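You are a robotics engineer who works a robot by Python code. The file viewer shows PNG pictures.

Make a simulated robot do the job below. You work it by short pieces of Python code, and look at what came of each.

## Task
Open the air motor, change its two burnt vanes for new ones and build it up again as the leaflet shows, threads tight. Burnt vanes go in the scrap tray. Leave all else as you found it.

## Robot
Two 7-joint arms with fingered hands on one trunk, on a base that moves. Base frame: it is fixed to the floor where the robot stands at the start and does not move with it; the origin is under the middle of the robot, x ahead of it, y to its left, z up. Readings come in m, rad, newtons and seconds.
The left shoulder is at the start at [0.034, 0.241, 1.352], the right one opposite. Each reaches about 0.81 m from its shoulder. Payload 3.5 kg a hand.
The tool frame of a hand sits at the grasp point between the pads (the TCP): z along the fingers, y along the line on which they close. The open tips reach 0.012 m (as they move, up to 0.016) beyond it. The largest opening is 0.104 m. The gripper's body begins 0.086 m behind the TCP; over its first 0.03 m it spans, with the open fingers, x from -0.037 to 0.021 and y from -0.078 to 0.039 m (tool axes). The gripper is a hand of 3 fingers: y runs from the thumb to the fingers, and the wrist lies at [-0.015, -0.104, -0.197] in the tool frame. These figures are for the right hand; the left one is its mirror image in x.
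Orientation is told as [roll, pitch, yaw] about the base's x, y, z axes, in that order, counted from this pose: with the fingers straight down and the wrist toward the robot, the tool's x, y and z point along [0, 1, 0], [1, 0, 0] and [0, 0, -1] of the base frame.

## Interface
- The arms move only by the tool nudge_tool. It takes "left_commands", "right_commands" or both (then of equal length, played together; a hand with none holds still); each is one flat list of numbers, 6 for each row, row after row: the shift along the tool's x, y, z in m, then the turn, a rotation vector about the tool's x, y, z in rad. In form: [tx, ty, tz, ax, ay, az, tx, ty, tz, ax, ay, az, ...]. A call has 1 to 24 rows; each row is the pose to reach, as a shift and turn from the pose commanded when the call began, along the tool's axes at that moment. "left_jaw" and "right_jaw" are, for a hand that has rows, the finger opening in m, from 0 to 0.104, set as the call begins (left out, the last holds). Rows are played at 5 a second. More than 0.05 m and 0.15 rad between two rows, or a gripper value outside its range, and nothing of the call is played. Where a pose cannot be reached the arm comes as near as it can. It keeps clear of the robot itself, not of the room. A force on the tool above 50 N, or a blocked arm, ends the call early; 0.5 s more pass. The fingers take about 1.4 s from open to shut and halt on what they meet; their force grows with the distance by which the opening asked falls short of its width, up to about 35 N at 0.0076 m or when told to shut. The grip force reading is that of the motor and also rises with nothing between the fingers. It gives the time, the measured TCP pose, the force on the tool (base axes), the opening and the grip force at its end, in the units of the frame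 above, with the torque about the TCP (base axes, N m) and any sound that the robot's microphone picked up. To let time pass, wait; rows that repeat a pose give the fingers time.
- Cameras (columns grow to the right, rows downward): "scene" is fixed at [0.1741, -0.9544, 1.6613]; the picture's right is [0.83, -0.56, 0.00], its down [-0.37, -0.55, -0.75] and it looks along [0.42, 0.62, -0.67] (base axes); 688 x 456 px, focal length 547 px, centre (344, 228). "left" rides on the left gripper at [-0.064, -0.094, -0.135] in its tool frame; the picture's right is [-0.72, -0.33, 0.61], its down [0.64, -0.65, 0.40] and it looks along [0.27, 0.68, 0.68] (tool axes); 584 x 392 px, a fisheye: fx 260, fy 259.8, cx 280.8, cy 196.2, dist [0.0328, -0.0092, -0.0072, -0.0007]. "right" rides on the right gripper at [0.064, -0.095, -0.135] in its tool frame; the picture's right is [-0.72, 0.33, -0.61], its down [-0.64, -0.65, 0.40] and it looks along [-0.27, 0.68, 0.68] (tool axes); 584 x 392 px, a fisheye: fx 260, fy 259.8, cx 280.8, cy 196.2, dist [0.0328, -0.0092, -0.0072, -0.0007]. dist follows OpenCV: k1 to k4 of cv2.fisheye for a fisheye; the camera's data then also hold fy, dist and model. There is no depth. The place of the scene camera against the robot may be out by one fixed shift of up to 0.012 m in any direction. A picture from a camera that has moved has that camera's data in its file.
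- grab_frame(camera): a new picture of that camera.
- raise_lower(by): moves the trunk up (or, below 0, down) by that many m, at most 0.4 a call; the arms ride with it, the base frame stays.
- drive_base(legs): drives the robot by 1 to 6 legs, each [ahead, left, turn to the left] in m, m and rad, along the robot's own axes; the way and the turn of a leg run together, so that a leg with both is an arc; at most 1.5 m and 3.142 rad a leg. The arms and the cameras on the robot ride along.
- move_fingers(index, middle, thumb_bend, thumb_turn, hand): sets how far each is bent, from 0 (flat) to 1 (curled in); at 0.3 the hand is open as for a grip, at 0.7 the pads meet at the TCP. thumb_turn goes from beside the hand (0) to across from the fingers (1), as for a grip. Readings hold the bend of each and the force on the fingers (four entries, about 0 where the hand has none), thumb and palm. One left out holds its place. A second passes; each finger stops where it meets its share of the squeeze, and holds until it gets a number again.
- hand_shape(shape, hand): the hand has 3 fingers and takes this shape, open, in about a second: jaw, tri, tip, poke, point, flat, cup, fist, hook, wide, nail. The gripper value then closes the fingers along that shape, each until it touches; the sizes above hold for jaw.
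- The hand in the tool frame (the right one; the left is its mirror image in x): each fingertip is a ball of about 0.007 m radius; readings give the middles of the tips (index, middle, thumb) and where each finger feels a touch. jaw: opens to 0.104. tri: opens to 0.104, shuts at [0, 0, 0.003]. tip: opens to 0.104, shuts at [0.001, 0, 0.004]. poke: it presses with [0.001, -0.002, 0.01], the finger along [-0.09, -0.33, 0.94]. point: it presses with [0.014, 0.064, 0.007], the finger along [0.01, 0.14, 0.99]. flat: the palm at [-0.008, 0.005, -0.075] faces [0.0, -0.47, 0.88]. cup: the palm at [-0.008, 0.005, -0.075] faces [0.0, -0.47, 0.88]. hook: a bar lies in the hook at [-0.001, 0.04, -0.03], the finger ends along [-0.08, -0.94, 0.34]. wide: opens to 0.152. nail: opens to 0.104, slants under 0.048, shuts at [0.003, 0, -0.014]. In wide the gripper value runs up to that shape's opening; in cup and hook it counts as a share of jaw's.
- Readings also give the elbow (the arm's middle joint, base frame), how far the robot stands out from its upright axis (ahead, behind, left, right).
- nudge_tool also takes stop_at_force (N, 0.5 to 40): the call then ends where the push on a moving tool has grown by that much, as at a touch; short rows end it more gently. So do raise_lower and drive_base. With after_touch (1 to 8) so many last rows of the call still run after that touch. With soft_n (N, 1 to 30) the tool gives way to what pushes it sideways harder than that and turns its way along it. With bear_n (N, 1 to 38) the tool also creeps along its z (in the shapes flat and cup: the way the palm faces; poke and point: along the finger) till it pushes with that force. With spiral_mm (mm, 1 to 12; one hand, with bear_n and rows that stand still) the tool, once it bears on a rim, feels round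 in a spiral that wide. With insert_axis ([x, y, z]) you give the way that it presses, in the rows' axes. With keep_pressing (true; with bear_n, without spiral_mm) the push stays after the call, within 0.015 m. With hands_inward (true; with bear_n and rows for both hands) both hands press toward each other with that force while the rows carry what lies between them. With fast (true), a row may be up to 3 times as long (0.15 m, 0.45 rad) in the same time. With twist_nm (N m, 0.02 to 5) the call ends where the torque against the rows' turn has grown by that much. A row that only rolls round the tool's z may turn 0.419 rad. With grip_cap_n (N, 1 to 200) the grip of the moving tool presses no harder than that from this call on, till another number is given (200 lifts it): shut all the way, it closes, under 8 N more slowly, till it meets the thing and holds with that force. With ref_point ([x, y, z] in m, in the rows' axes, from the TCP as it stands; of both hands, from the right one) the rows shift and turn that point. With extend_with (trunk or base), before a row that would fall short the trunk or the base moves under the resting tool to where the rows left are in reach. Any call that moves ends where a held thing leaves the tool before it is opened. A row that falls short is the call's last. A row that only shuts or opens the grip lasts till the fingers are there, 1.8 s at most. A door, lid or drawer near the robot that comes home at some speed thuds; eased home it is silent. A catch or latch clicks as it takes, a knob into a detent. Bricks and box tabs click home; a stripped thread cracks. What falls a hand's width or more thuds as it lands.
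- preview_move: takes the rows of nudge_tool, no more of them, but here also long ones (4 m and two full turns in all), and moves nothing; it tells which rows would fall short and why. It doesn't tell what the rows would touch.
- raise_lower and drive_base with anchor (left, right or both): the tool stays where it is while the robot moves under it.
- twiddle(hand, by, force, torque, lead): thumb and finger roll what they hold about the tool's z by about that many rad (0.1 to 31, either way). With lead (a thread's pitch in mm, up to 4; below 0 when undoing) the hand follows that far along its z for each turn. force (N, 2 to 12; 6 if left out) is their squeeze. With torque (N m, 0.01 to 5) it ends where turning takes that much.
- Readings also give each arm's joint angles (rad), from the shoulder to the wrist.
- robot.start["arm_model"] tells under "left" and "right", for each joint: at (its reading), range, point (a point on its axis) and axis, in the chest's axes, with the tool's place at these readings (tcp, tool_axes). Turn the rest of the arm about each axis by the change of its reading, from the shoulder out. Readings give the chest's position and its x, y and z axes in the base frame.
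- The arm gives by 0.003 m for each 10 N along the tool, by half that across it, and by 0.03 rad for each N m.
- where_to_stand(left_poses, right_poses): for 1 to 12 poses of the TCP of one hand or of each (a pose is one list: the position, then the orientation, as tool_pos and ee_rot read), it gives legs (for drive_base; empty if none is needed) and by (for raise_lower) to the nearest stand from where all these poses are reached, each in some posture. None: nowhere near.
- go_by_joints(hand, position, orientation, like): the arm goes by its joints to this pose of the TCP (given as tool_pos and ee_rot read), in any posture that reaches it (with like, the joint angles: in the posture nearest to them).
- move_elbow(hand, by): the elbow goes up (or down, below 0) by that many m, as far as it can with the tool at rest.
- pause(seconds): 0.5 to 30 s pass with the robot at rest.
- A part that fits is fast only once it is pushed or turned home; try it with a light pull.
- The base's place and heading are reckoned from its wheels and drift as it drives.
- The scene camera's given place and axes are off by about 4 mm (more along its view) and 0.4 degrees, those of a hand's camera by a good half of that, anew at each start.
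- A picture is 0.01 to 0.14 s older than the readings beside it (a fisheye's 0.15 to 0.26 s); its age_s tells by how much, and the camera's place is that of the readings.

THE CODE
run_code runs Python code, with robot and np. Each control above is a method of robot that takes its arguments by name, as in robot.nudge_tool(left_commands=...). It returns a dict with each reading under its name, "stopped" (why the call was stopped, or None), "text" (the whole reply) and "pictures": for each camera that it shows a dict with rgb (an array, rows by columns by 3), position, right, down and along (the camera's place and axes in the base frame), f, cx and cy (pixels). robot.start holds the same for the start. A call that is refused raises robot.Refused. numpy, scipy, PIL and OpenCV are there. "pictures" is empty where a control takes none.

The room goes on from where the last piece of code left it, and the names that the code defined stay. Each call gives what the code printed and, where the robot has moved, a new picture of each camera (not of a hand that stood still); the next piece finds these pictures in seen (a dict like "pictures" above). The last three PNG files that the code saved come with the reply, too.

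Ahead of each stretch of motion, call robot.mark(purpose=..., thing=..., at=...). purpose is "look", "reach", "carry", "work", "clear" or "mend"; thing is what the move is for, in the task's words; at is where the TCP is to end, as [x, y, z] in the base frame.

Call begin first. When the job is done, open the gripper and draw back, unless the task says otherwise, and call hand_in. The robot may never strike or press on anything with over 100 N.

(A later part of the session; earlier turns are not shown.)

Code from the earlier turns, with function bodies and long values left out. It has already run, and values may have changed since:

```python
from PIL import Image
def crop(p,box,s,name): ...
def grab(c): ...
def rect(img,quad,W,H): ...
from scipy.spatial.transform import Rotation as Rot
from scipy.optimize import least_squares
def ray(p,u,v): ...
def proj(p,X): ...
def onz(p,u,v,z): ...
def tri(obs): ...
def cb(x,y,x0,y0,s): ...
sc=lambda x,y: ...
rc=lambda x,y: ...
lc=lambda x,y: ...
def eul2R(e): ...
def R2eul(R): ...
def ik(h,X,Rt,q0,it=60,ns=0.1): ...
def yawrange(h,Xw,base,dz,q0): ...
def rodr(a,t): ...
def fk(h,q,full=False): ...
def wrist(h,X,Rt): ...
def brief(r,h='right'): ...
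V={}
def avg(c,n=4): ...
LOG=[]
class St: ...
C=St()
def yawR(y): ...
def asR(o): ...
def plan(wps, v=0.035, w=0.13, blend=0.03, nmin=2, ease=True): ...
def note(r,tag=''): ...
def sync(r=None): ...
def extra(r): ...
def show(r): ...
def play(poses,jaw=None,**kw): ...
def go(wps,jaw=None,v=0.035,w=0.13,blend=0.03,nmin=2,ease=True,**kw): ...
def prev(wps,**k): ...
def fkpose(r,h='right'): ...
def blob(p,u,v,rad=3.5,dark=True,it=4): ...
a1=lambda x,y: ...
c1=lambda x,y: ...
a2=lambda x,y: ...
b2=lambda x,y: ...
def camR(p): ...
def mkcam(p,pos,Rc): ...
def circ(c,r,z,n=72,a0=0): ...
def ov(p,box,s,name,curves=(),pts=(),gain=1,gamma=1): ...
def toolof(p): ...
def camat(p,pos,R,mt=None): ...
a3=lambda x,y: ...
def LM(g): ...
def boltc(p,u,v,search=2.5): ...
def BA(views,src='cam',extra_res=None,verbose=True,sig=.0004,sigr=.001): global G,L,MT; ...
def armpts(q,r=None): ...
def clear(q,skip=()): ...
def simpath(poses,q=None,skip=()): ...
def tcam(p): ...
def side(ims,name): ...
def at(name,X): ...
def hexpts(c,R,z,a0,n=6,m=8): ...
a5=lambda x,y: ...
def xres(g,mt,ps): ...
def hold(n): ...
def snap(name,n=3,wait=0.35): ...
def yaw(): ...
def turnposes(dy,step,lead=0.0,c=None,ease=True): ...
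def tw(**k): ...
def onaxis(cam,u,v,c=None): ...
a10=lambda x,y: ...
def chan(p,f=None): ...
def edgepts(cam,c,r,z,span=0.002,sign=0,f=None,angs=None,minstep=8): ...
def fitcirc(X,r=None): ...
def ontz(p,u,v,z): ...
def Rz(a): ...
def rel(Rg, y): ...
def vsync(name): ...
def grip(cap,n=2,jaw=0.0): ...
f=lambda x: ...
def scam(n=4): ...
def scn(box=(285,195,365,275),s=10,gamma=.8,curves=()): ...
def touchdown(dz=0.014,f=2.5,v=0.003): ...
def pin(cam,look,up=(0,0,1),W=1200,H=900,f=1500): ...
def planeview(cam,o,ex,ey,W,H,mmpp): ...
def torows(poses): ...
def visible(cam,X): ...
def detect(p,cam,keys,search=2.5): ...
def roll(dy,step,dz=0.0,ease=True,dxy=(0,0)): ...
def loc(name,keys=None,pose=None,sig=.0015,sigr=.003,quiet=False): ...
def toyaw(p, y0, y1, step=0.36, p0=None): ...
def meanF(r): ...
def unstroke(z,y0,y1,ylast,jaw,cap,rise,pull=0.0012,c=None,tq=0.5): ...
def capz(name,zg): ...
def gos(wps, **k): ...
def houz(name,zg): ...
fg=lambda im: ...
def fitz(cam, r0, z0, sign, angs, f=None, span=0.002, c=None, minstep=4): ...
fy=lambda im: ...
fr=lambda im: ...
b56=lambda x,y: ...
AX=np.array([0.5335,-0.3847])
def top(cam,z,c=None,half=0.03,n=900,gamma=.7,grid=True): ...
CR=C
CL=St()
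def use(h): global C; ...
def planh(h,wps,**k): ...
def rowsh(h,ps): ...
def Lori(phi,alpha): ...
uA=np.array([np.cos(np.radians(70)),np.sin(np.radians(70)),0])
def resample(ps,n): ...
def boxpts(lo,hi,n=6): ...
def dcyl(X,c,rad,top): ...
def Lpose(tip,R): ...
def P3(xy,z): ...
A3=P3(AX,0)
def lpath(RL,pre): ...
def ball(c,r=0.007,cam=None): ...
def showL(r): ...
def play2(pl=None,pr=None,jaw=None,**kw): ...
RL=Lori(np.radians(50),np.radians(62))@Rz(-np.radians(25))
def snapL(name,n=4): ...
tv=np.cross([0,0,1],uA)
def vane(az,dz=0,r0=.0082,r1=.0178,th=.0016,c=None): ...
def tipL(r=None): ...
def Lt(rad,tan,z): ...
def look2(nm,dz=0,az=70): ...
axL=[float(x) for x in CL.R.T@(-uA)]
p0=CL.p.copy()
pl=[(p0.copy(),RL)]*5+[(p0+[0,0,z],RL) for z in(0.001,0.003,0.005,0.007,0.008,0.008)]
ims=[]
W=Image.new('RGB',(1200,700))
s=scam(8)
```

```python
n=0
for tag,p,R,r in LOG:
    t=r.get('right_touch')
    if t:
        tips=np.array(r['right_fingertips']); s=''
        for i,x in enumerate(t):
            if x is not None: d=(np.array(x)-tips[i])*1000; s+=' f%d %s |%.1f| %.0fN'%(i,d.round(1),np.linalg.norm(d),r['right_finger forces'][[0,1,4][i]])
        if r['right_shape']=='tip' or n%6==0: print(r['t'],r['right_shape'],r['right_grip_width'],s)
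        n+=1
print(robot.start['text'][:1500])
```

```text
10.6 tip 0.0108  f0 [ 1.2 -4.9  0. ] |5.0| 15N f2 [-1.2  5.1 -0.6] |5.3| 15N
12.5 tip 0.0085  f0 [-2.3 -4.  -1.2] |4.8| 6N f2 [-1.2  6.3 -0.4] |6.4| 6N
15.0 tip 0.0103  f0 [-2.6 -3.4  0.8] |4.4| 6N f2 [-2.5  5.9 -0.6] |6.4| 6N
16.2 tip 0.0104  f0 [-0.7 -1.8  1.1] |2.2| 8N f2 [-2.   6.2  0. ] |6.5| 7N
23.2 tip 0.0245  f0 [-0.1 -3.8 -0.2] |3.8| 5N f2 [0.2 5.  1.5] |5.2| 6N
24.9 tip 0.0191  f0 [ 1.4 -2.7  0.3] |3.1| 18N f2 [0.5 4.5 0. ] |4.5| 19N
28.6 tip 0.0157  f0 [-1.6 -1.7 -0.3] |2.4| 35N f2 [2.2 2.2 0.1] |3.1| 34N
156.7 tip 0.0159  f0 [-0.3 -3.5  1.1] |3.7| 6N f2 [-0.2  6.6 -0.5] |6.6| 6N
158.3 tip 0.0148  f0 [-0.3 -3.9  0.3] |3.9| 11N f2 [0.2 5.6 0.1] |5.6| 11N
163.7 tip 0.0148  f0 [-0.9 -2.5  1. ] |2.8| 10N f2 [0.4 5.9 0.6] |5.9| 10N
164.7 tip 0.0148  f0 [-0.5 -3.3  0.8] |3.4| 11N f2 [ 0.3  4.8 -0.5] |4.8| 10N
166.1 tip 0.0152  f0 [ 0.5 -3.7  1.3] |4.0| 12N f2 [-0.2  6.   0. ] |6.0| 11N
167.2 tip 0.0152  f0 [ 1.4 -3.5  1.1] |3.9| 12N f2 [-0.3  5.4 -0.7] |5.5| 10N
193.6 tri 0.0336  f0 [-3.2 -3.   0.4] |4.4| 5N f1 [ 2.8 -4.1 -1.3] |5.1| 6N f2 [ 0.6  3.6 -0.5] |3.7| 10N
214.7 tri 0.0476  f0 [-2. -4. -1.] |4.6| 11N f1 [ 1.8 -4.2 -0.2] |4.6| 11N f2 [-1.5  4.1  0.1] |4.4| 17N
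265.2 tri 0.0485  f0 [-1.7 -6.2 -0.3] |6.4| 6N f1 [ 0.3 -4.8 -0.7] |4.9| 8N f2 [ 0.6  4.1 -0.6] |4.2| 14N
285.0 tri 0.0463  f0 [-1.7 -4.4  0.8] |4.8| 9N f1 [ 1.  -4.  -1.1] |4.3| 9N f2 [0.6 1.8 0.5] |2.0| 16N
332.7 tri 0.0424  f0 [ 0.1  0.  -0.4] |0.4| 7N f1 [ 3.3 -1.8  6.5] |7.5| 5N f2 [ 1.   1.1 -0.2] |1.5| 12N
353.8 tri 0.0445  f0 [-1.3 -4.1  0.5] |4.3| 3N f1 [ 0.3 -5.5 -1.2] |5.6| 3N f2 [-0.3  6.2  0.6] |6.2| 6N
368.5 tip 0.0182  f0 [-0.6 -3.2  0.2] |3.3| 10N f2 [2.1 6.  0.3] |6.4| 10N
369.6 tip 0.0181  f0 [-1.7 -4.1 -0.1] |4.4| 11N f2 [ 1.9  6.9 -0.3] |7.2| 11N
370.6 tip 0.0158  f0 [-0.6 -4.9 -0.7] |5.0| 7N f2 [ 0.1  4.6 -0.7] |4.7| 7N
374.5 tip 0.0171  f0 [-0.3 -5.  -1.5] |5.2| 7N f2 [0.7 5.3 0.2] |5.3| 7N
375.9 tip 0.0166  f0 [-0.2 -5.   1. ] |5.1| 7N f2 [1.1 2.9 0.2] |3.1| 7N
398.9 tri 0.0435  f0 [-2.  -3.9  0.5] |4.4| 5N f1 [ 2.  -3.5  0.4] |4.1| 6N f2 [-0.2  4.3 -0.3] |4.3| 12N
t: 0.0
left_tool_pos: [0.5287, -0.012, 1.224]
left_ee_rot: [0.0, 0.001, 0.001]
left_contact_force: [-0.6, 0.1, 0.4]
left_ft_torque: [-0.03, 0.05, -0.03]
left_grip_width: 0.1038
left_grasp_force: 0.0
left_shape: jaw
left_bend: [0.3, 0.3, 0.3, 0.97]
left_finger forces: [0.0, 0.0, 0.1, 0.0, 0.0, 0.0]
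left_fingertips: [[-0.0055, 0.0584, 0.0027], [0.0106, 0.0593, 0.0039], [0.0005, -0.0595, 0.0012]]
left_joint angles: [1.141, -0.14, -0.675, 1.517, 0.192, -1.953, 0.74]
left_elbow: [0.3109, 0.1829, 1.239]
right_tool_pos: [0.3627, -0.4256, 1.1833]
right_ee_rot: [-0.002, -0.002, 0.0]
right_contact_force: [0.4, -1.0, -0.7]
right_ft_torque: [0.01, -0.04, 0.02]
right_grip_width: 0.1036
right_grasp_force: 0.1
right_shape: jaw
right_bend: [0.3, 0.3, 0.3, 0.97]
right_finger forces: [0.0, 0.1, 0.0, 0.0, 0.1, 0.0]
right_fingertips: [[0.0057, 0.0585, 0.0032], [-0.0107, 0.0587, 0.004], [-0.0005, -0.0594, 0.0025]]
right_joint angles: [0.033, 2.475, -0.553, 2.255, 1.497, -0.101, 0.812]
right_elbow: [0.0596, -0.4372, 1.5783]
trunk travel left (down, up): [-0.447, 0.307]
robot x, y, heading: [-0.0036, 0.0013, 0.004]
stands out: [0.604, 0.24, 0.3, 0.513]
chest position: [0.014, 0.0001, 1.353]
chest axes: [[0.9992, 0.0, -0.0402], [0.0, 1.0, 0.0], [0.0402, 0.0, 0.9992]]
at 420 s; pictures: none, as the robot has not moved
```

```python
HL=[((-.003,.009,-.02),.009),((-.004,.025,-.045),.011),((-.003,.028,-.085),.014),((.004,0,-.1),.03),((-.005,-.003,-.042),.008),((0,-.02,-.03),.011),((0,-.04,-.03),.014),((0,-.045,-.055),.017),((0,-.045,-.08),.02),((.015,.025,-.03),.011),((.012,.008,-.03),.009),((.01,-.04,-.14),.035),((.015,-.104,-.197),.05),((-.064,-.094,-.135),.025),((-.04,-.1,-.165),.02)]
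HR=[((0,.013,.004),.007),((0,.025,-.02),.009),((0,.036,-.045),.011),((0,.03,-.085),.014),((-.004,0,-.1),.03),((0,-.0137,.003),.007),((0,-.028,-.012),.01),((0,-.052,-.04),.016),((0,-.045,-.08),.02),((-.015,.025,-.03),.011),((-.01,-.04,-.14),.035),((-.015,-.104,-.197),.05),((.064,-.095,-.135),.025),((.04,-.1,-.165),.02)]
fa=np.array([.09,-.33,.94]); fa/=np.linalg.norm(fa); fd=np.array([0,.94,.33]); fd-=fa*(fd@fa); fd/=np.linalg.norm(fd); fl=np.cross(fa,fd)
pin1=A3+.0235*np.array([np.cos(np.radians(129)),np.sin(np.radians(129)),0])
OB={'nip':((.559,-.25),.012,.925),'red':((.56,-.19),.009,.909),'v4':((.484,-.2335),.006,.894),'rot':(AX,.0175,.957),'sh':(AX,.005,.982),'pin':(pin1[:2],.0015,.966),'hou':((.736,-.239),.029,.963),'rack':((.56,-.26),.03,.891)}
def evalL(R,ry=-0.35,u=uA):
    n=R.T@(-u); nail=7.1*(n@fa)+4.7*(n@fd)+4.7*abs(n@fl)
    w=(9,'');w2=(9,'')
    for z in(.9275,.952):
        p=Lpose(A3+u*.0235+[0,0,z],R); S=[(p+R@np.array(c),r) for c,r in HL]
        for k,(c,rad,top) in OB.items():
            for i,(x,rr) in enumerate(S): w=min(w,(round(float(np.hypot(max(0,np.linalg.norm(x[:2]-c)-rad),max(0,x[2]-top))-rr),4),k,i))
        for zr in(.978,.999):
            q=A3+u*.011+[0,0,zr]; Q=[(q+yawR(ry)@np.array(c),r) for c,r in HR]
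            for i,(x,rr) in enumerate(S):
                for j,(y,r2) in enumerate(Q): w2=min(w2,(round(float(np.linalg.norm(x-y)-rr-r2),4),i,j))
    return round(float(nail),1),w,w2
print('now',evalL(RL))
res=[]
for ph in range(70,131,10):
    for al in(45,55,65,72):
        for ro in(-30,-15,0,15,30,45,60):
            R=Lori(np.radians(ph),np.radians(al))@Rz(-np.radians(ro)); e=evalL(R)
            if e[0]<5.6 and e[1][0]>.005: res.append((round(np.degrees(Rot.from_matrix(R@RL.T).magnitude())),ph,al,ro,e,evalL(R,2.79)[2]))
for x in sorted(res)[:45]: print(x)
```

```text
now (9.6, (0.0168, 'rot', 0), (0.0166, 0, 0))
(53, 100, 55, 30, (5.5, (0.0051, 'pin', 6), (-0.0322, 14, 12)), (-0.0028, 6, 1))
(56, 110, 55, 15, (5.0, (0.0081, 'pin', 5), (-0.0034, 6, 6)), (0.005, 6, 1))
(56, 110, 65, 15, (5.2, (0.0115, 'pin', 5), (-0.0042, 13, 12)), (0.0104, 6, 1))
(57, 120, 45, -15, (5.3, (0.0077, 'pin', 5), (0.0041, 8, 7)), (0.0072, 4, 9))
(58, 110, 72, 15, (5.2, (0.0135, 'pin', 5), (0.0023, 13, 12)), (0.0143, 6, 1))
(59, 120, 55, -15, (5.5, (0.0104, 'pin', 5), (0.0104, 5, 6)), (0.0124, 5, 0))
(61, 120, 55, 0, (4.5, (0.0073, 'pin', 5), (0.0044, 6, 6)), (0.0085, 5, 0))
(62, 110, 65, 30, (4.4, (0.0067, 'pin', 6), (-0.0257, 13, 12)), (0.0001, 6, 1))
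(63, 110, 72, 30, (4.8, (0.0096, 'pin', 6), (-0.0253, 13, 12)), (0.0044, 6, 1))
(63, 120, 65, 0, (4.6, (0.0099, 'pin', 5), (0.0095, 6, 6)), (0.0123, 5, 0))
(64, 130, 45, -30, (4.9, (0.0076, 'pin', 5), (0.0062, 4, 6)), (0.0065, 4, 9))
(65, 120, 72, -15, (5.5, (0.0129, 'pin', 5), (0.018, 0, 5)), (0.0176, 0, 0))
(65, 120, 72, 0, (4.6, (0.0112, 'pin', 5), (0.0131, 6, 6)), (0.0148, 5, 0))
(66, 120, 65, 15, (3.7, (0.0076, 'pin', 5), (-0.0002, 6, 6)), (0.0086, 6, 1))
(67, 120, 72, 15, (3.7, (0.0095, 'pin', 5), (0.0034, 6, 6)), (0.0114, 5, 0))
(67, 130, 55, -30, (5.1, (0.0097, 'pin', 5), (0.0106, 0, 5)), (0.0103, 0, 0))
(67, 130, 55, -15, (4.1, (0.0067, 'pin', 5), (0.0074, 5, 6)), (0.0095, 5, 0))
(70, 130, 65, -15, (4.1, (0.0085, 'pin', 5), (0.0132, 5, 6)), (0.0134, 5, 0))
(71, 130, 65, -30, (5.1, (0.0107, 'pin', 5), (0.0125, 0, 5)), (0.0122, 0, 0))
(72, 130, 65, 0, (3.1, (0.0063, 'pin', 5), (0.0077, 5, 6)), (0.0095, 5, 0))
(73, 120, 72, 30, (4.2, (0.0071, 'pin', 6), (-0.0128, 13, 12)), (0.0021, 6, 1))
(73, 130, 72, -15, (4.1, (0.0092, 'pin', 5), (0.0159, 0, 5)), (0.0155, 0, 0))
(74, 130, 72, 0, (3.0, (0.0076, 'pin', 5), (0.0116, 5, 6)), (0.0121, 5, 0))
(75, 130, 72, -30, (5.1, (0.0109, 'pin', 5), (0.014, 0, 5)), (0.0137, 0, 0))
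(77, 130, 72, 15, (2.2, (0.0059, 'pin', 5), (0.0027, 6, 6)), (0.0086, 5, 0))
at 420 s; pictures: none, as the robot has not moved
```

```python
def pathclear(pl,pr=None):
    w=(9,);w2=(9,)
    for n,(p,R) in enumerate(pl):
        S=[(p+R@np.array(c),r) for c,r in HL]
        for k,(c,rad,top) in OB.items():
            for i,(x,rr) in enumerate(S): w=min(w,(round(float(np.hypot(max(0,np.linalg.norm(x[:2]-c)-rad),max(0,x[2]-top))-rr),4),k,i,n))
        q,RR=(CR.p,CR.R) if pr is None else pr[min(n,len(pr)-1)]
        Q=[(q+RR@np.array(c),r) for c,r in HR]
        for i,(x,rr) in enumerate(S):
            for j,(y,r2) in enumerate(Q): w2=min(w2,(round(float(np.linalg.norm(x-y)-rr-r2),4),i,j,n))
    return w,w2
for ph,al,ro in[(120,68,0),(120,65,-5),(125,68,-10),(118,70,-5),(122,66,-10)]:
    R2=Lori(np.radians(ph),np.radians(al))@Rz(-np.radians(ro))
    Rm=Rot.from_rotvec(Rot.from_matrix(R2@CL.R.T).as_rotvec()*0.55).as_matrix()@CL.R
    wp=[(Lpose(A3+uA*.036+[0,0,.940],CL.R),CL.R),(Lpose(A3+uA*.055+[0,0,.945],Rm),Rm),(Lpose(A3+uA*.040+[0,0,.932],R2),R2),(Lpose(A3+uA*.029+[0,0,.9275],R2),R2)]
    pl=planh('l',wp,v=.012,w=.13,blend=.01)
    ex=[(Lpose(A3+uA*.022+[0,0,.9275],R2),R2),(Lpose(A3+uA*.020+[0,0,.953],R2),R2)]
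    r=robot.preview_move(left_commands=rowsh('l',pl+ex)); print(ph,al,ro,len(pl),evalL(R2),pathclear(pl)); print('    ',r['text'][:300])
```

```text
120 68 0 13 (4.6, (0.0105, 'pin', 5), (0.0111, 6, 6)) ((0.0145, 'pin', 5, 12), (0.0131, 13, 12, 5))
     left hand would fall short: row 12, 13, 14, 15 (row 12: the arm would meet the robot's body; short by 0.006 m and 0.0 rad; no clear posture reaches the last pose from here; it does with the base -0.071 m ahead and -0.071 to the left; it does with the tool turned by [-0.052, 0.087, -0.244] rad about 
120 65 -5 12 (4.9, (0.0107, 'pin', 5), (0.0122, 5, 6)) ((0.0147, 'pin', 5, 11), (0.0111, 13, 12, 5))
     left hand would fall short: row 12, 13, 14 (row 12: the arm would meet the robot's body; short by 0.003 m and 0.0 rad; no clear posture reaches the last pose from here; it does with the base -0.071 m ahead and -0.071 to the left; it does with the tool turned by [-0.035, 0.105, -0.244] rad about the 
125 68 -10 13 (4.5, (0.01, 'pin', 5), (0.0143, 5, 6)) ((0.0136, 'pin', 5, 12), (0.0129, 13, 12, 4))
     left hand would fall short: row 11, 12, 13, 14, 15 (row 11: the arm would meet the robot's body; short by 0.003 m and 0.052 rad; no clear posture reaches the last pose from here; it does with the base -0.071 m ahead and -0.071 to the left; it does with the tool turned by [-0.017, 0.105, -0.244] rad 
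118 70 -5 12 (5.2, (0.0123, 'pin', 5), (0.0155, 5, 6)) ((0.0164, 'pin', 5, 11), (0.0178, 13, 12, 4))
     every row is in reach
left fingertips at the last pose, as now bent (base frame): [[0.54, -0.368, 0.953], [0.513, -0.324, 0.959], [0.517, -0.334, 0.971]]
122 66 -10 13 (5.0, (0.0108, 'pin', 5), (0.014, 5, 6)) ((0.0147, 'pin', 5, 12), (0.0125, 13, 12, 5))
     left hand would fall short: row 12, 13, 14, 15 (row 12: the arm would meet the robot's body; short by 0.006 m and 0.0 rad; no clear posture reaches the last pose from here; it does with the base -0.071 m ahead and -0.071 to the left; it does with the tool turned by [-0.017, 0.105, -0.244] rad about
at 420 s; pictures: scene
```

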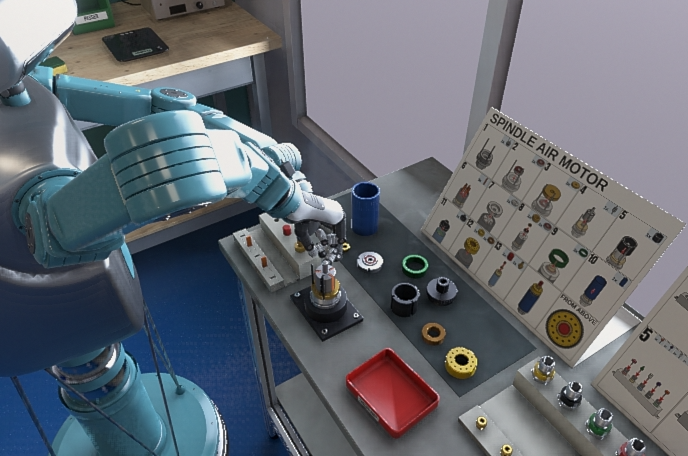

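```python
R2=Lori(np.radians(118),np.radians(70))@Rz(-np.radians(-5))
Rm=Rot.from_rotvec(Rot.from_matrix(R2@CL.R.T).as_rotvec()*0.55).as_matrix()@CL.R
wp=[(Lpose(A3+uA*.036+[0,0,.940],CL.R),CL.R),(Lpose(A3+uA*.055+[0,0,.945],Rm),Rm),(Lpose(A3+uA*.040+[0,0,.932],R2),R2),(Lpose(A3+uA*.029+[0,0,.9275],R2),R2)]
pl=[(CL.p+uA*.002,CL.R)]+planh('l',wp,v=.012,w=.13,blend=.01); pl+=[pl[-1]]
robot.mark(purpose='mend',thing='first burnt vane (nail slid on it; turn the pad to it)',at=[float(x) for x in pl[-1][0]])
r=play2(pl); RL=R2; print(tipL(), r['left_joint angles'])
look2('78')
```

```text
t 423.3 stop: None | pos [ 0.5394 -0.3571  0.9254] rot [-1.229, -0.081, 0.464] | F [-0.1, 0.1, 0.7] T [-0.01, -0.01, 0.03] | w 0.0001 gf 0.0
   L meas-cmd mm [-1.7 -2.2 -1.5] ff [0.1, 0.0, 0.1, 0.1, 0.1, 0.0] tip [-0.0016, 0.001, 0.0029] meanF None touch None
(array([ 0.5417, -0.3596,  0.926 ]), array([26.3996,  0.8661,  0.926 ])) [0.942, -0.368, -1.656, 1.328, -0.517, -1.311, 2.777]
r78 vis pos [ 0.5363 -0.3725  0.9985] eul [ 0.0025 -0.0008 -0.3409] vis-cmd [-1.7  0.  -0.5] vis-meas [-0.7  0.   0.5] {'boltB': 0.0, 'hole1': 0.1, 'slot3': 0.1}
at 423 s; pictures: scene, left, a.png, b.png
```

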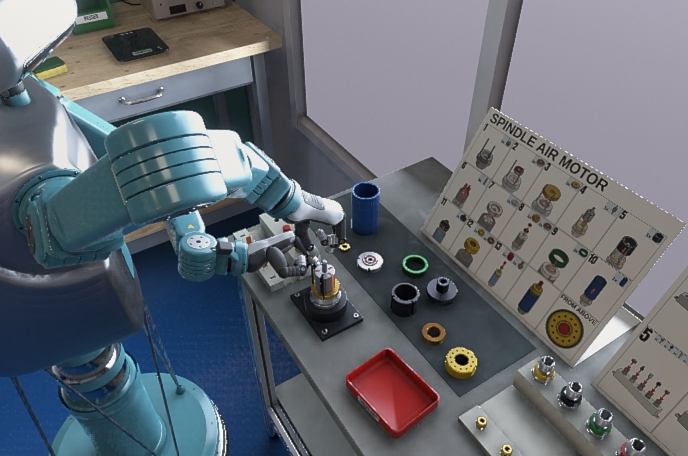

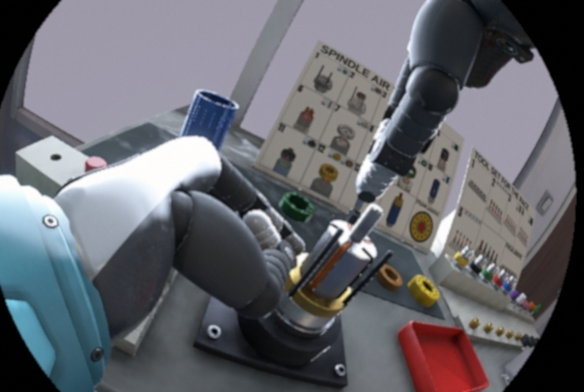

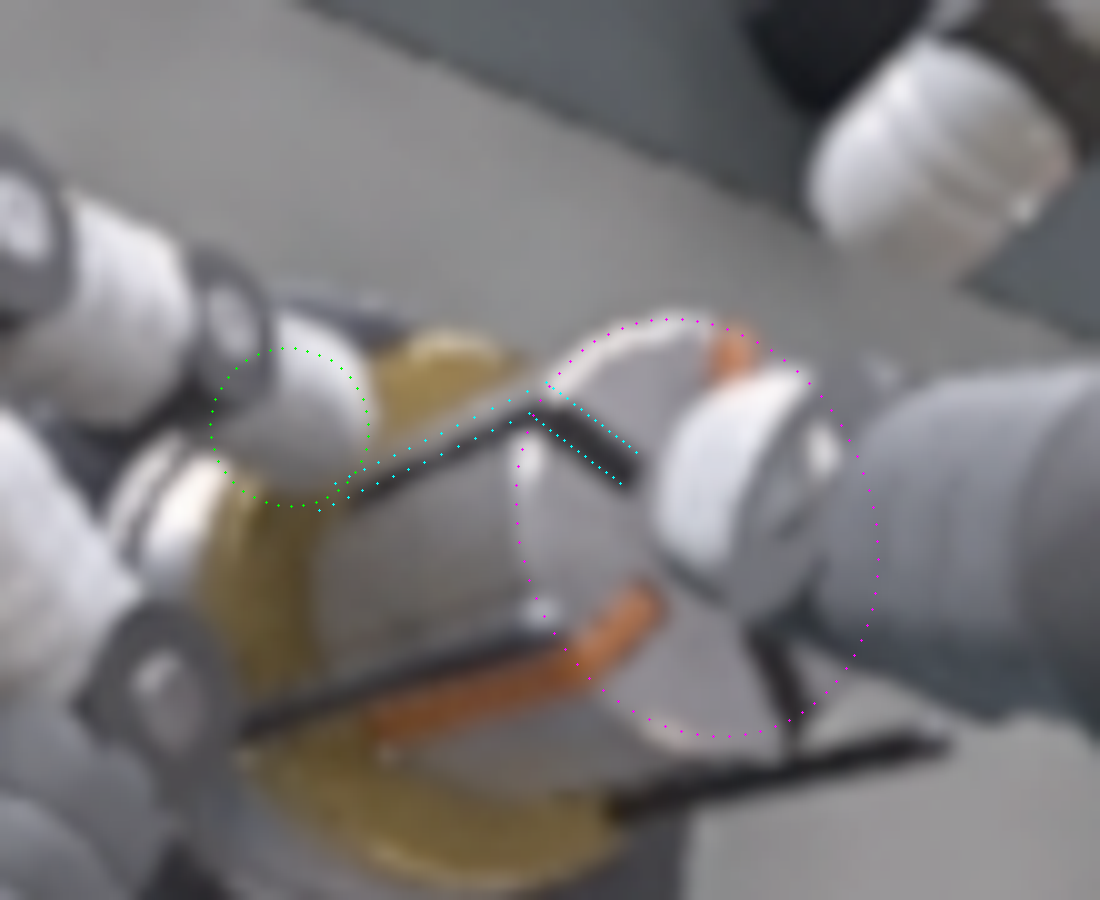

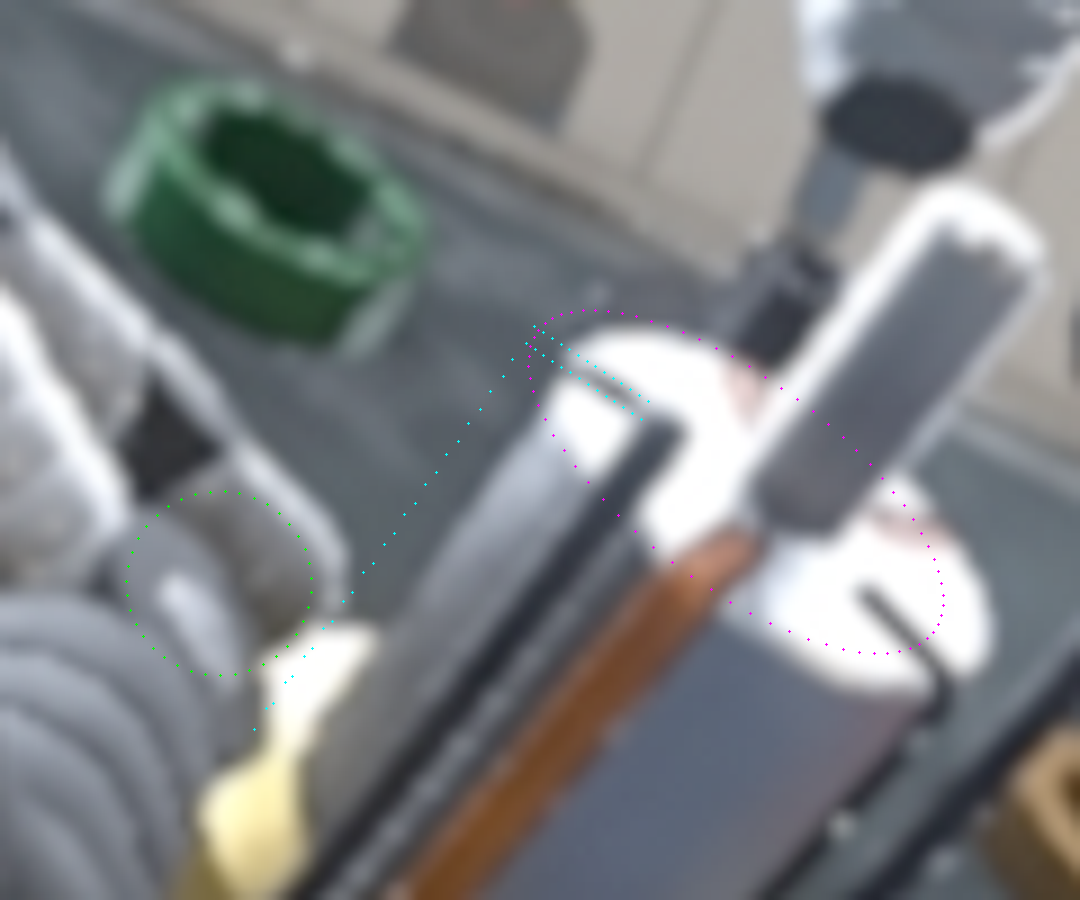

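```python
axL=[float(x) for x in CL.R.T@(-uA)]
p0=CL.p+tv*0.0003+[0,0,0.0005]
pl=[(p0.copy(),RL)]*5+[(p0+[0,0,z],RL) for z in(0.001,0.003,0.005,0.007,0.009,0.009,0.009)]
robot.mark(purpose='work',thing='first burnt vane',at=[float(x) for x in pl[-1][0]-uA*0.005])
r=play2(pl,bear_n=3,insert_axis=axL,keep_pressing=True); print(tipL())
look2('79',0.009)
def pair(n0,n1):
    for h,f,fn in(('r',1250,'a.png'),('l',1150,'b.png')):
        W=Image.new('RGB',(1200,700))
        for i,nm in enumerate((n0,n1)):
            cam=V[h+nm].get('cam',V[h+nm]); W.paste(Image.fromarray(np.clip(255*(pin(cam,A3+[0,0,.95],W=600,H=700,f=f)/255.)**.7,0,255).astype(np.uint8)),(600*i,0))
        W.save(fn)
pair('78','79')
```

```text
t 425.9 stop: None | pos [ 0.538  -0.3625  0.9362] rot [-1.228, -0.079, 0.463] | F [0.5, 3.4, -1.3] T [-0.01, 0.02, 0.01] | w 0.0001 gf 0.2
   L meas-cmd mm [0. 0. 0.] ff [3.0, 0.0, 0.1, 0.0, 0.0, 0.0] tip [-0.0016, 0.001, 0.0029] meanF [1.02, 2.21, -1.06] touch [[-0.0028, -0.0027, 0.0069], None, None]
(array([ 0.5403, -0.365 ,  0.9368]), array([20.8441,  0.3349,  0.9368]))
r79 vis pos [ 0.5365 -0.3723  0.9983] eul [ 0.0028 -0.0008 -0.3408] vis-cmd [-1.5  0.2 -0.7] vis-meas [-0.7 -0.2  0.2] {'boltB': 0.0, 'hole1': 0.1, 'slot3': 0.1}
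at 426 s; pictures: scene, left, a.png, b.png
```

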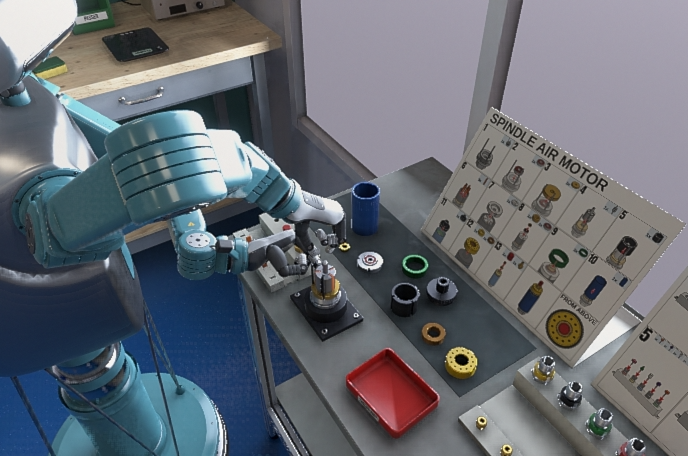

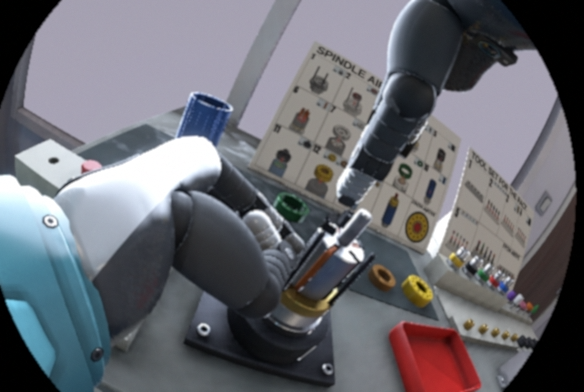

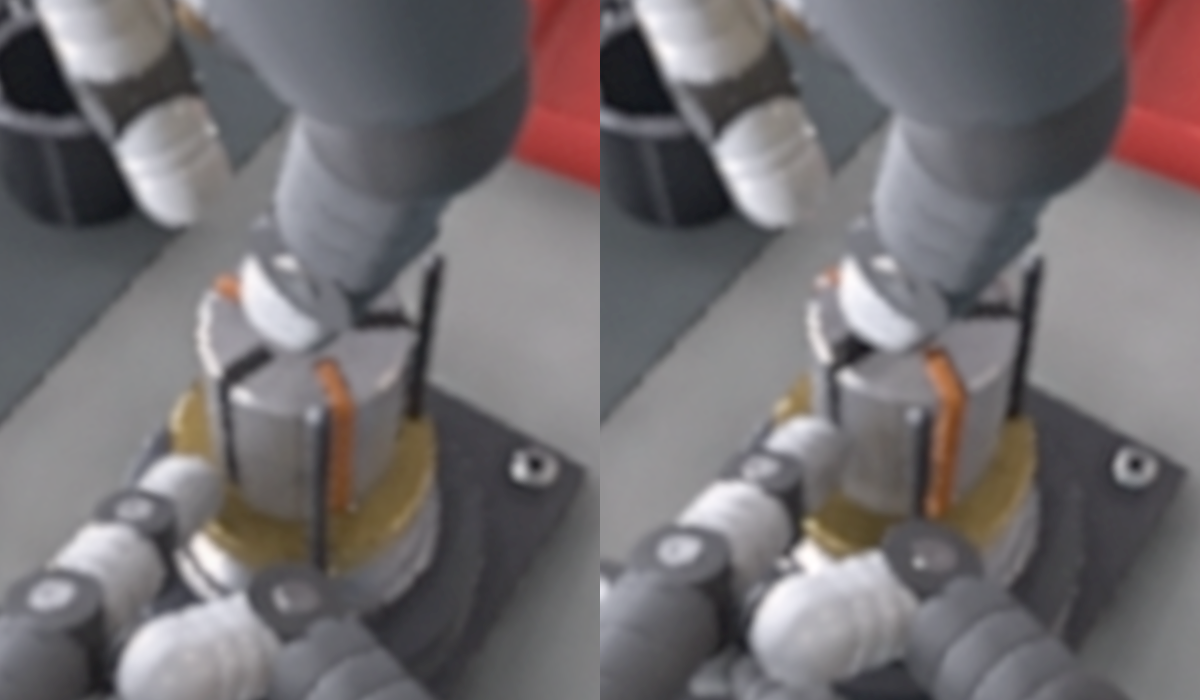

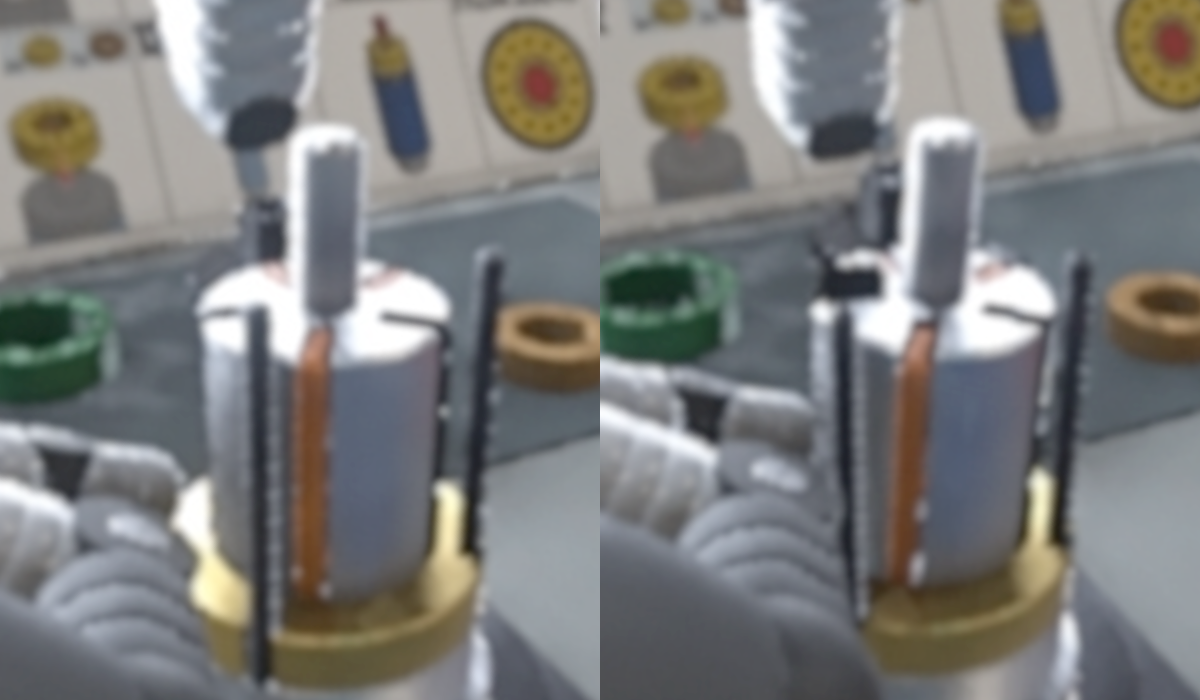

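```python
axL=[float(x) for x in CL.R.T@(-uA)]
p0=CL.p.copy(); Rk=CL.R.copy()
pl=[(p0+[0,0,z]-uA*z*0.06,Rk) for z in(0.001,0.003,0.005,0.007,0.009,0.011,0.013,0.015,0.0165,0.017,0.017)]
robot.mark(purpose='work',thing='first burnt vane',at=[float(x) for x in pl[-1][0]])
r=play2(pl,bear_n=3,insert_axis=axL,keep_pressing=True); print(tipL())
look2('80',0.022); pair('79','80')
```

```text
t 428.7 stop: None | pos [ 0.5368 -0.3632  0.9536] rot [-1.229, -0.082, 0.462] | F [0.5, 1.8, 0.0] T [0.01, 0.03, -0.01] | w 0.0001 gf 0.0
   L meas-cmd mm [0. 0. 0.] ff [2.1, 0.0, 0.1, 0.0, 0.1, 0.1] tip [-0.0016, 0.001, 0.0029] meanF None touch [[-0.0039, -0.0028, 0.007], None, None]
(array([ 0.5391, -0.3657,  0.9542]), array([19.7717,  1.2265,  0.9542]))
r80 vis pos [ 0.5364 -0.3723  0.9983] eul [ 0.0028 -0.0009 -0.341 ] vis-cmd [-1.5  0.2 -0.7] vis-meas [-0.5 -0.   0.1] {'boltB': 0.0, 'hole1': 0.1, 'slot3': 0.1}
at 429 s; pictures: scene, left, a.png, b.png
```

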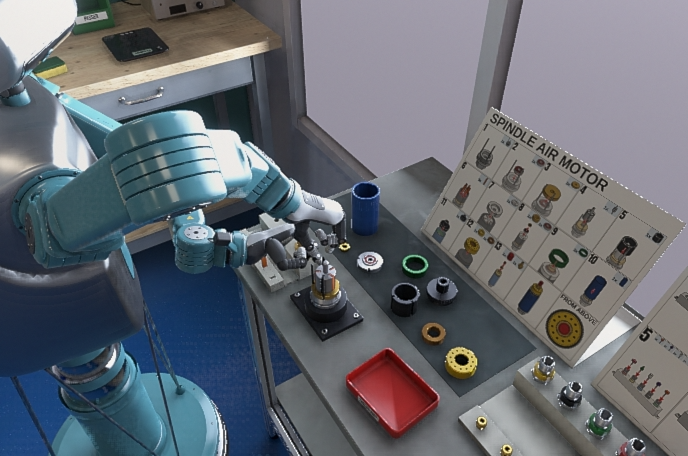

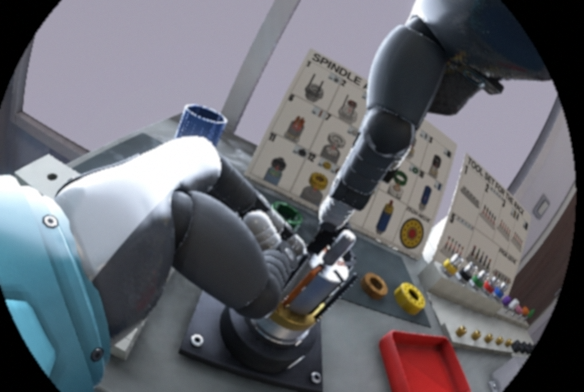

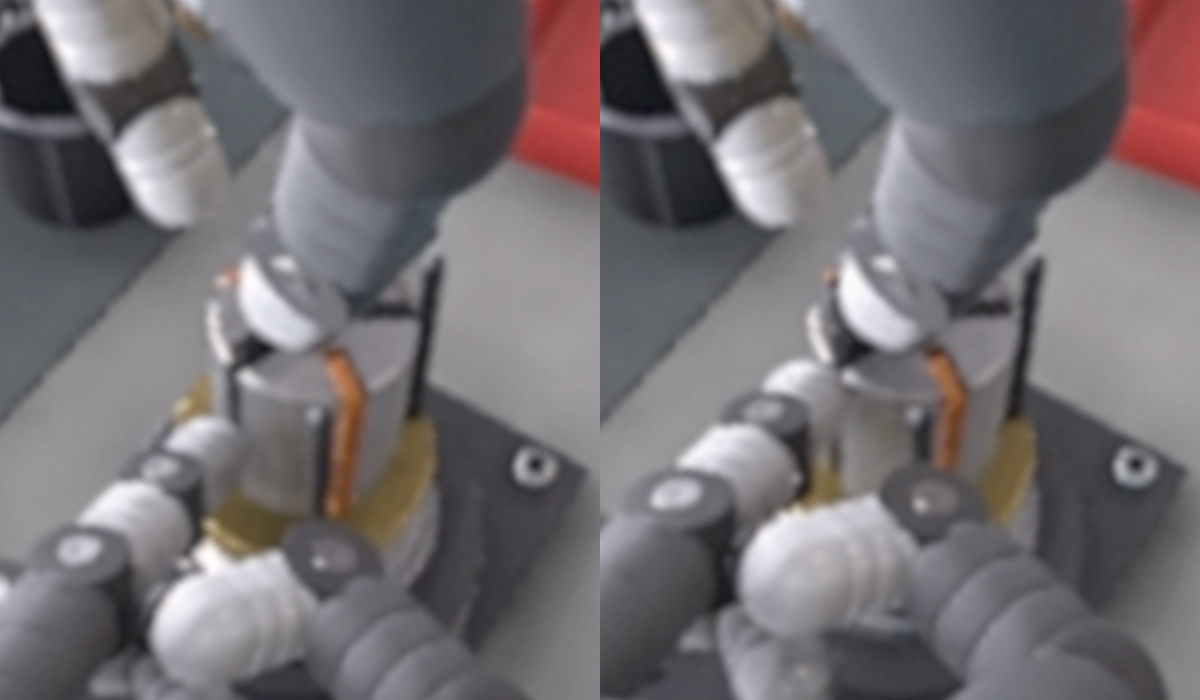

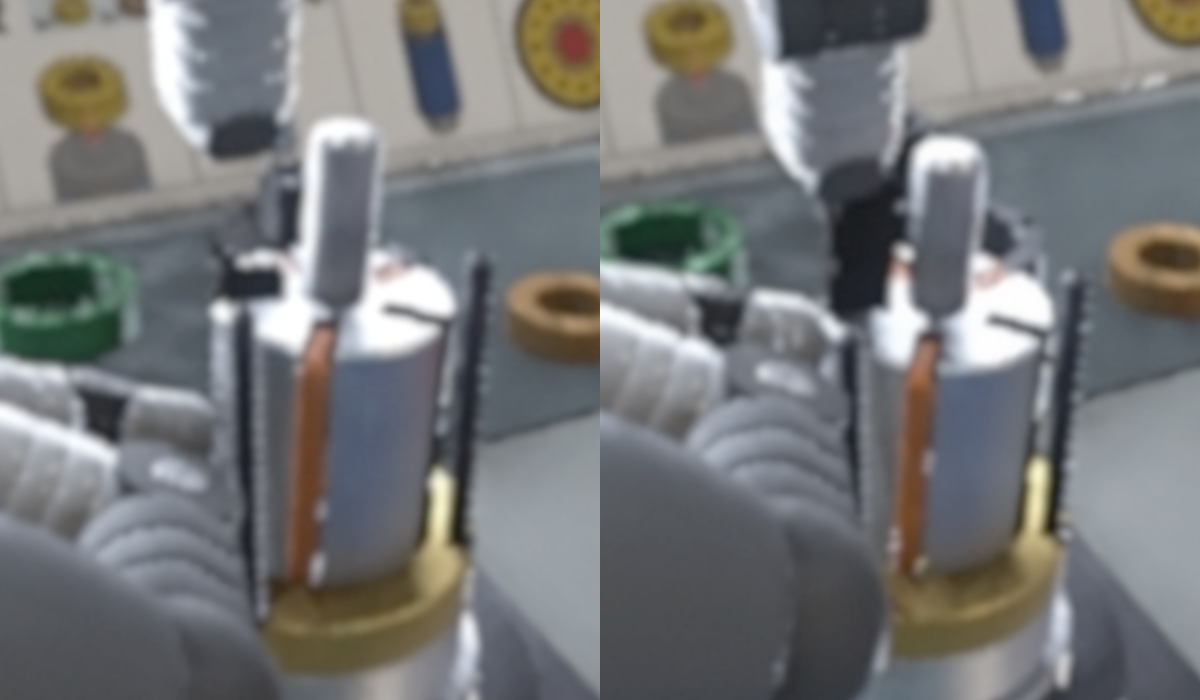

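```python
pL=V['l80']
def locL(name,keys=('boltA','boltB','boltC','boltD'),rad=6):
    p=V[name]; o=detect(p,p,list(keys),rad); print({k:(np.array(o[k])-proj(p,L[k])).round(1).tolist() for k in o})
    R0=np.c_[p['right'],p['down'],p['along']]
    mk=lambda x:mkcam(p,p['position']+x[:3],Rot.from_rotvec(x[3:]).as_matrix()@R0)
    X=np.array([L[k] for k in o]);U=np.array([o[k] for k in o])
    s=least_squares(lambda x:np.r_[((proj(mk(x),X)-U)/.25).ravel(),x[:3]/.002,x[3:]/.005],np.zeros(6),x_scale=.001)
    p['cam']=mk(s.x); print(s.x.round(4),s.fun.round(1)); return p['cam']
cL=locL('l80')
pR,RR=V['r80']['pose']; tipsR=np.array(C.last['right_fingertips'])
pin2=A3+.0235*np.array([np.cos(np.radians(229)),np.sin(np.radians(229)),0])
ov(cL,(280,195,380,300),10,'a.png',curves=[ball(pR+RR@tipsR[0],cam=cL),ball(pR+RR@tipsR[2],cam=cL),vane(np.radians(70),.024,c=A3-uA*.003),circ(AX,.025,.917),[P3(pin1,z) for z in np.linspace(.917,.966,20)]+[P3(pin2,z) for z in np.linspace(.917,.966,20)]],gamma=.55)
ov(cL,(280,195,380,300),10,'b.png',gamma=.5)
cam=V['r80']['cam']
ov(cam,(205,225,285,305),12,'c.png',curves=[vane(np.radians(70),.024,c=A3-uA*.003)],gamma=.55)
```

```text
{'boltA': [1.4, 1.7], 'boltB': [1.6, 1.6]}
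[ 0.0009  0.001  -0.0003  0.0006 -0.0009  0.0026] [-0.   0.1 -0.  -0.2  0.5  0.5 -0.1  0.1 -0.2  0.5]
at 429 s; pictures: a.png, b.png, c.png
```

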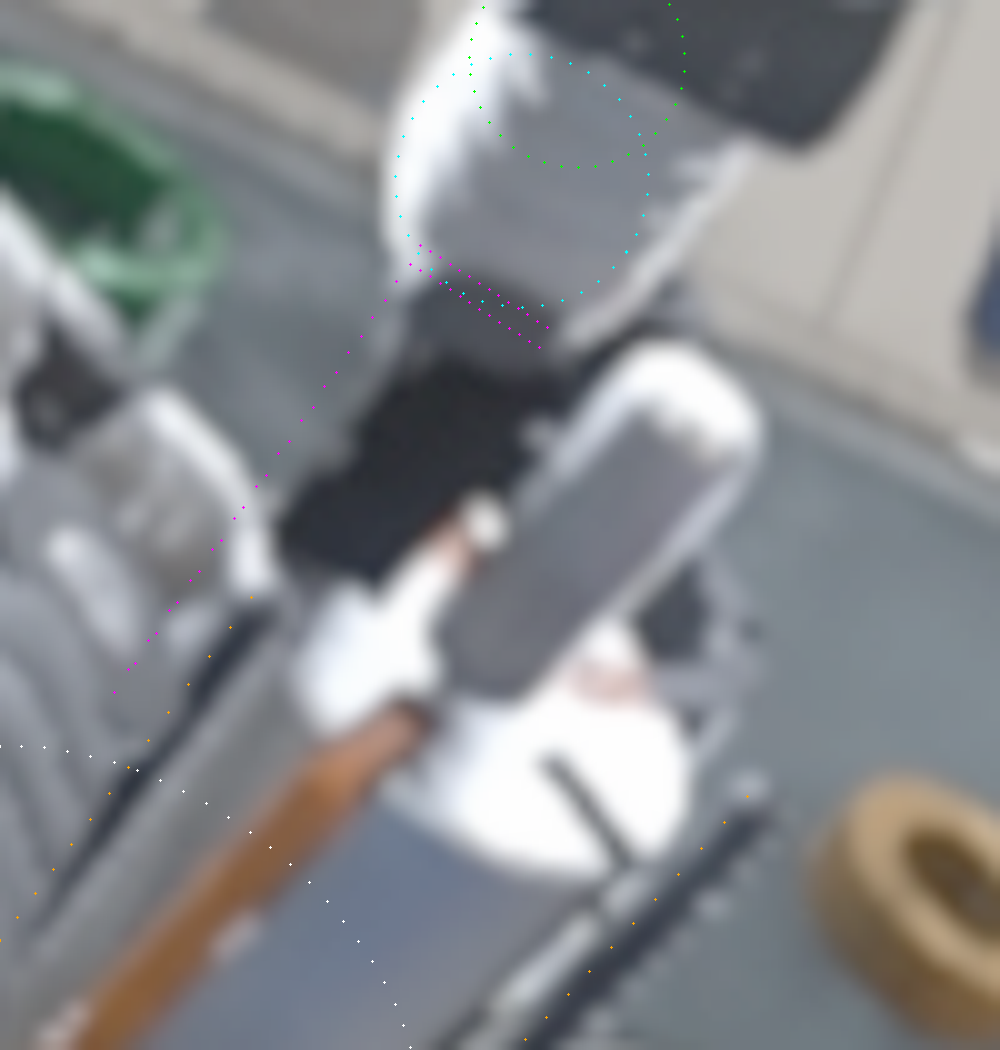

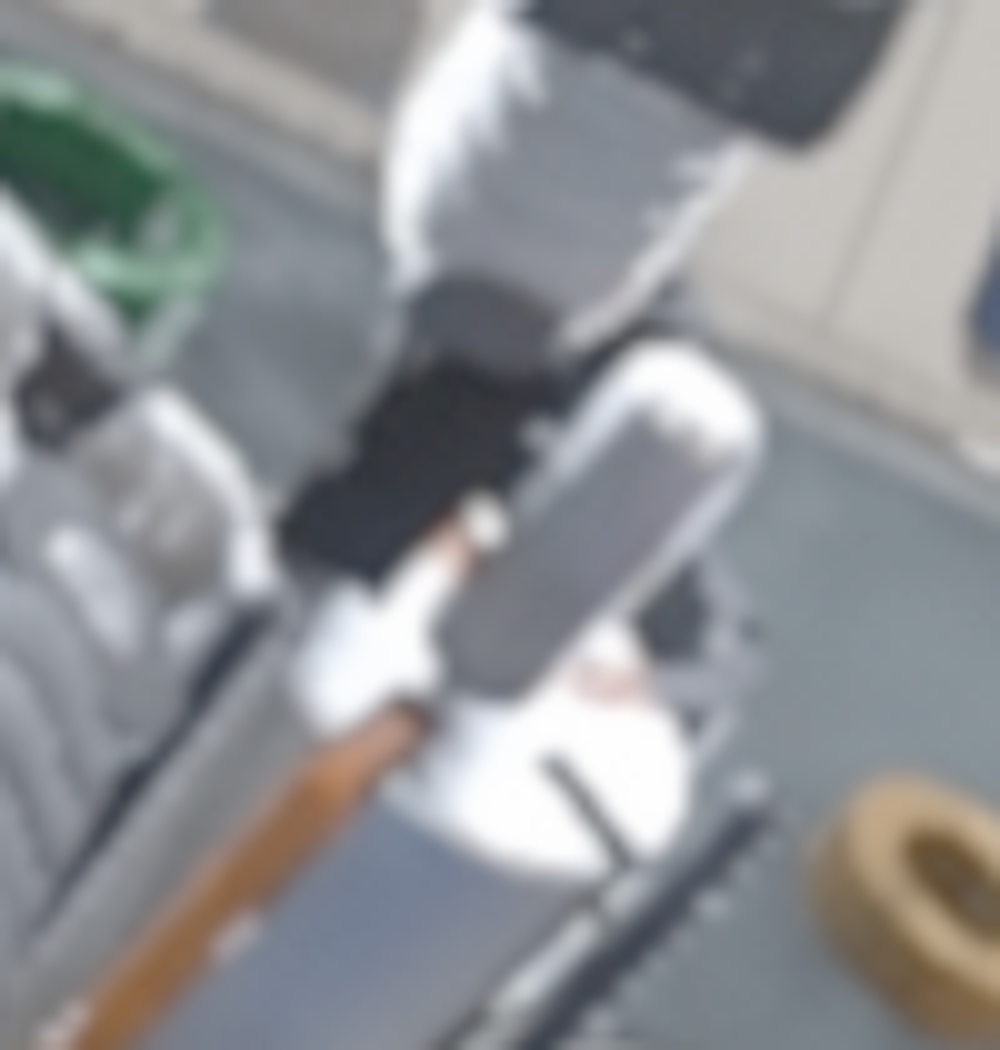

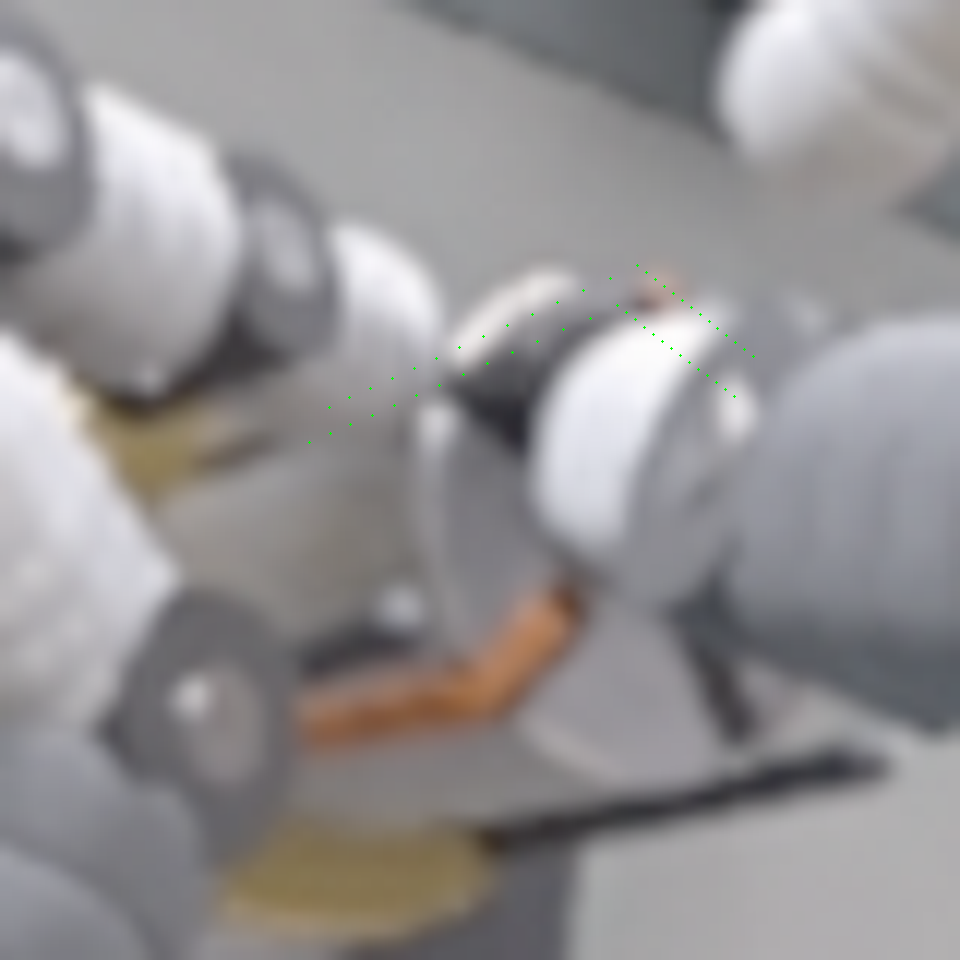

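```python
vsync('r80'); 
off=LOG[-1][1]*0  # (commanded pose is kept by the robot; rows are relative)
tg=A3+uA*0.009+tv*0.0004+[0,0,0.979]
robot.mark(purpose='reach',thing='first burnt vane',at=[float(x) for x in tg])
ps=plan([(tg+[0,0,.012],None),(tg,None)],v=.007,blend=.005); ps+=[ps[-1]]
r=play2(None,ps,jaw=0.008,stop_at_force=3); print(r.get('left_still pressing with'),r['left_finger forces'],r['right_fingertips'])
look2('81',0.022); pair('80','81')
```

```text
t 430.5 stop: None | pos [ 0.5365 -0.3757  0.98  ] rot [0.002, -0.001, -0.342] | F [-0.3, -0.3, 0.0] T [0.03, 0.01, -0.01] | w 0.0077 gf 2.3
   meas-cmd mm [0.3 0.4 1. ] ff [2.1, 0.1, 0.1, 0.0, 2.0, 0.0] right joints allow a turn about the tool's z of: [1.571, -0.873]
3 [2.4, 0.0, 0.0, 0.0, 0.0, 0.0] [[0.0004, 0.0075, 0.0033], [-0.0091, -0.003, -0.0549], [-0.0003, -0.008, 0.0018]]
r81 vis pos [ 0.5366 -0.3756  0.9793] eul [ 0.002  -0.0012 -0.3411] vis-cmd [0.4 0.5 0.3] vis-meas [ 0.1  0.1 -0.7] {'boltB': 0.0, 'slot3': 0.0}
at 430 s; pictures: scene, right, a.png, b.png
```

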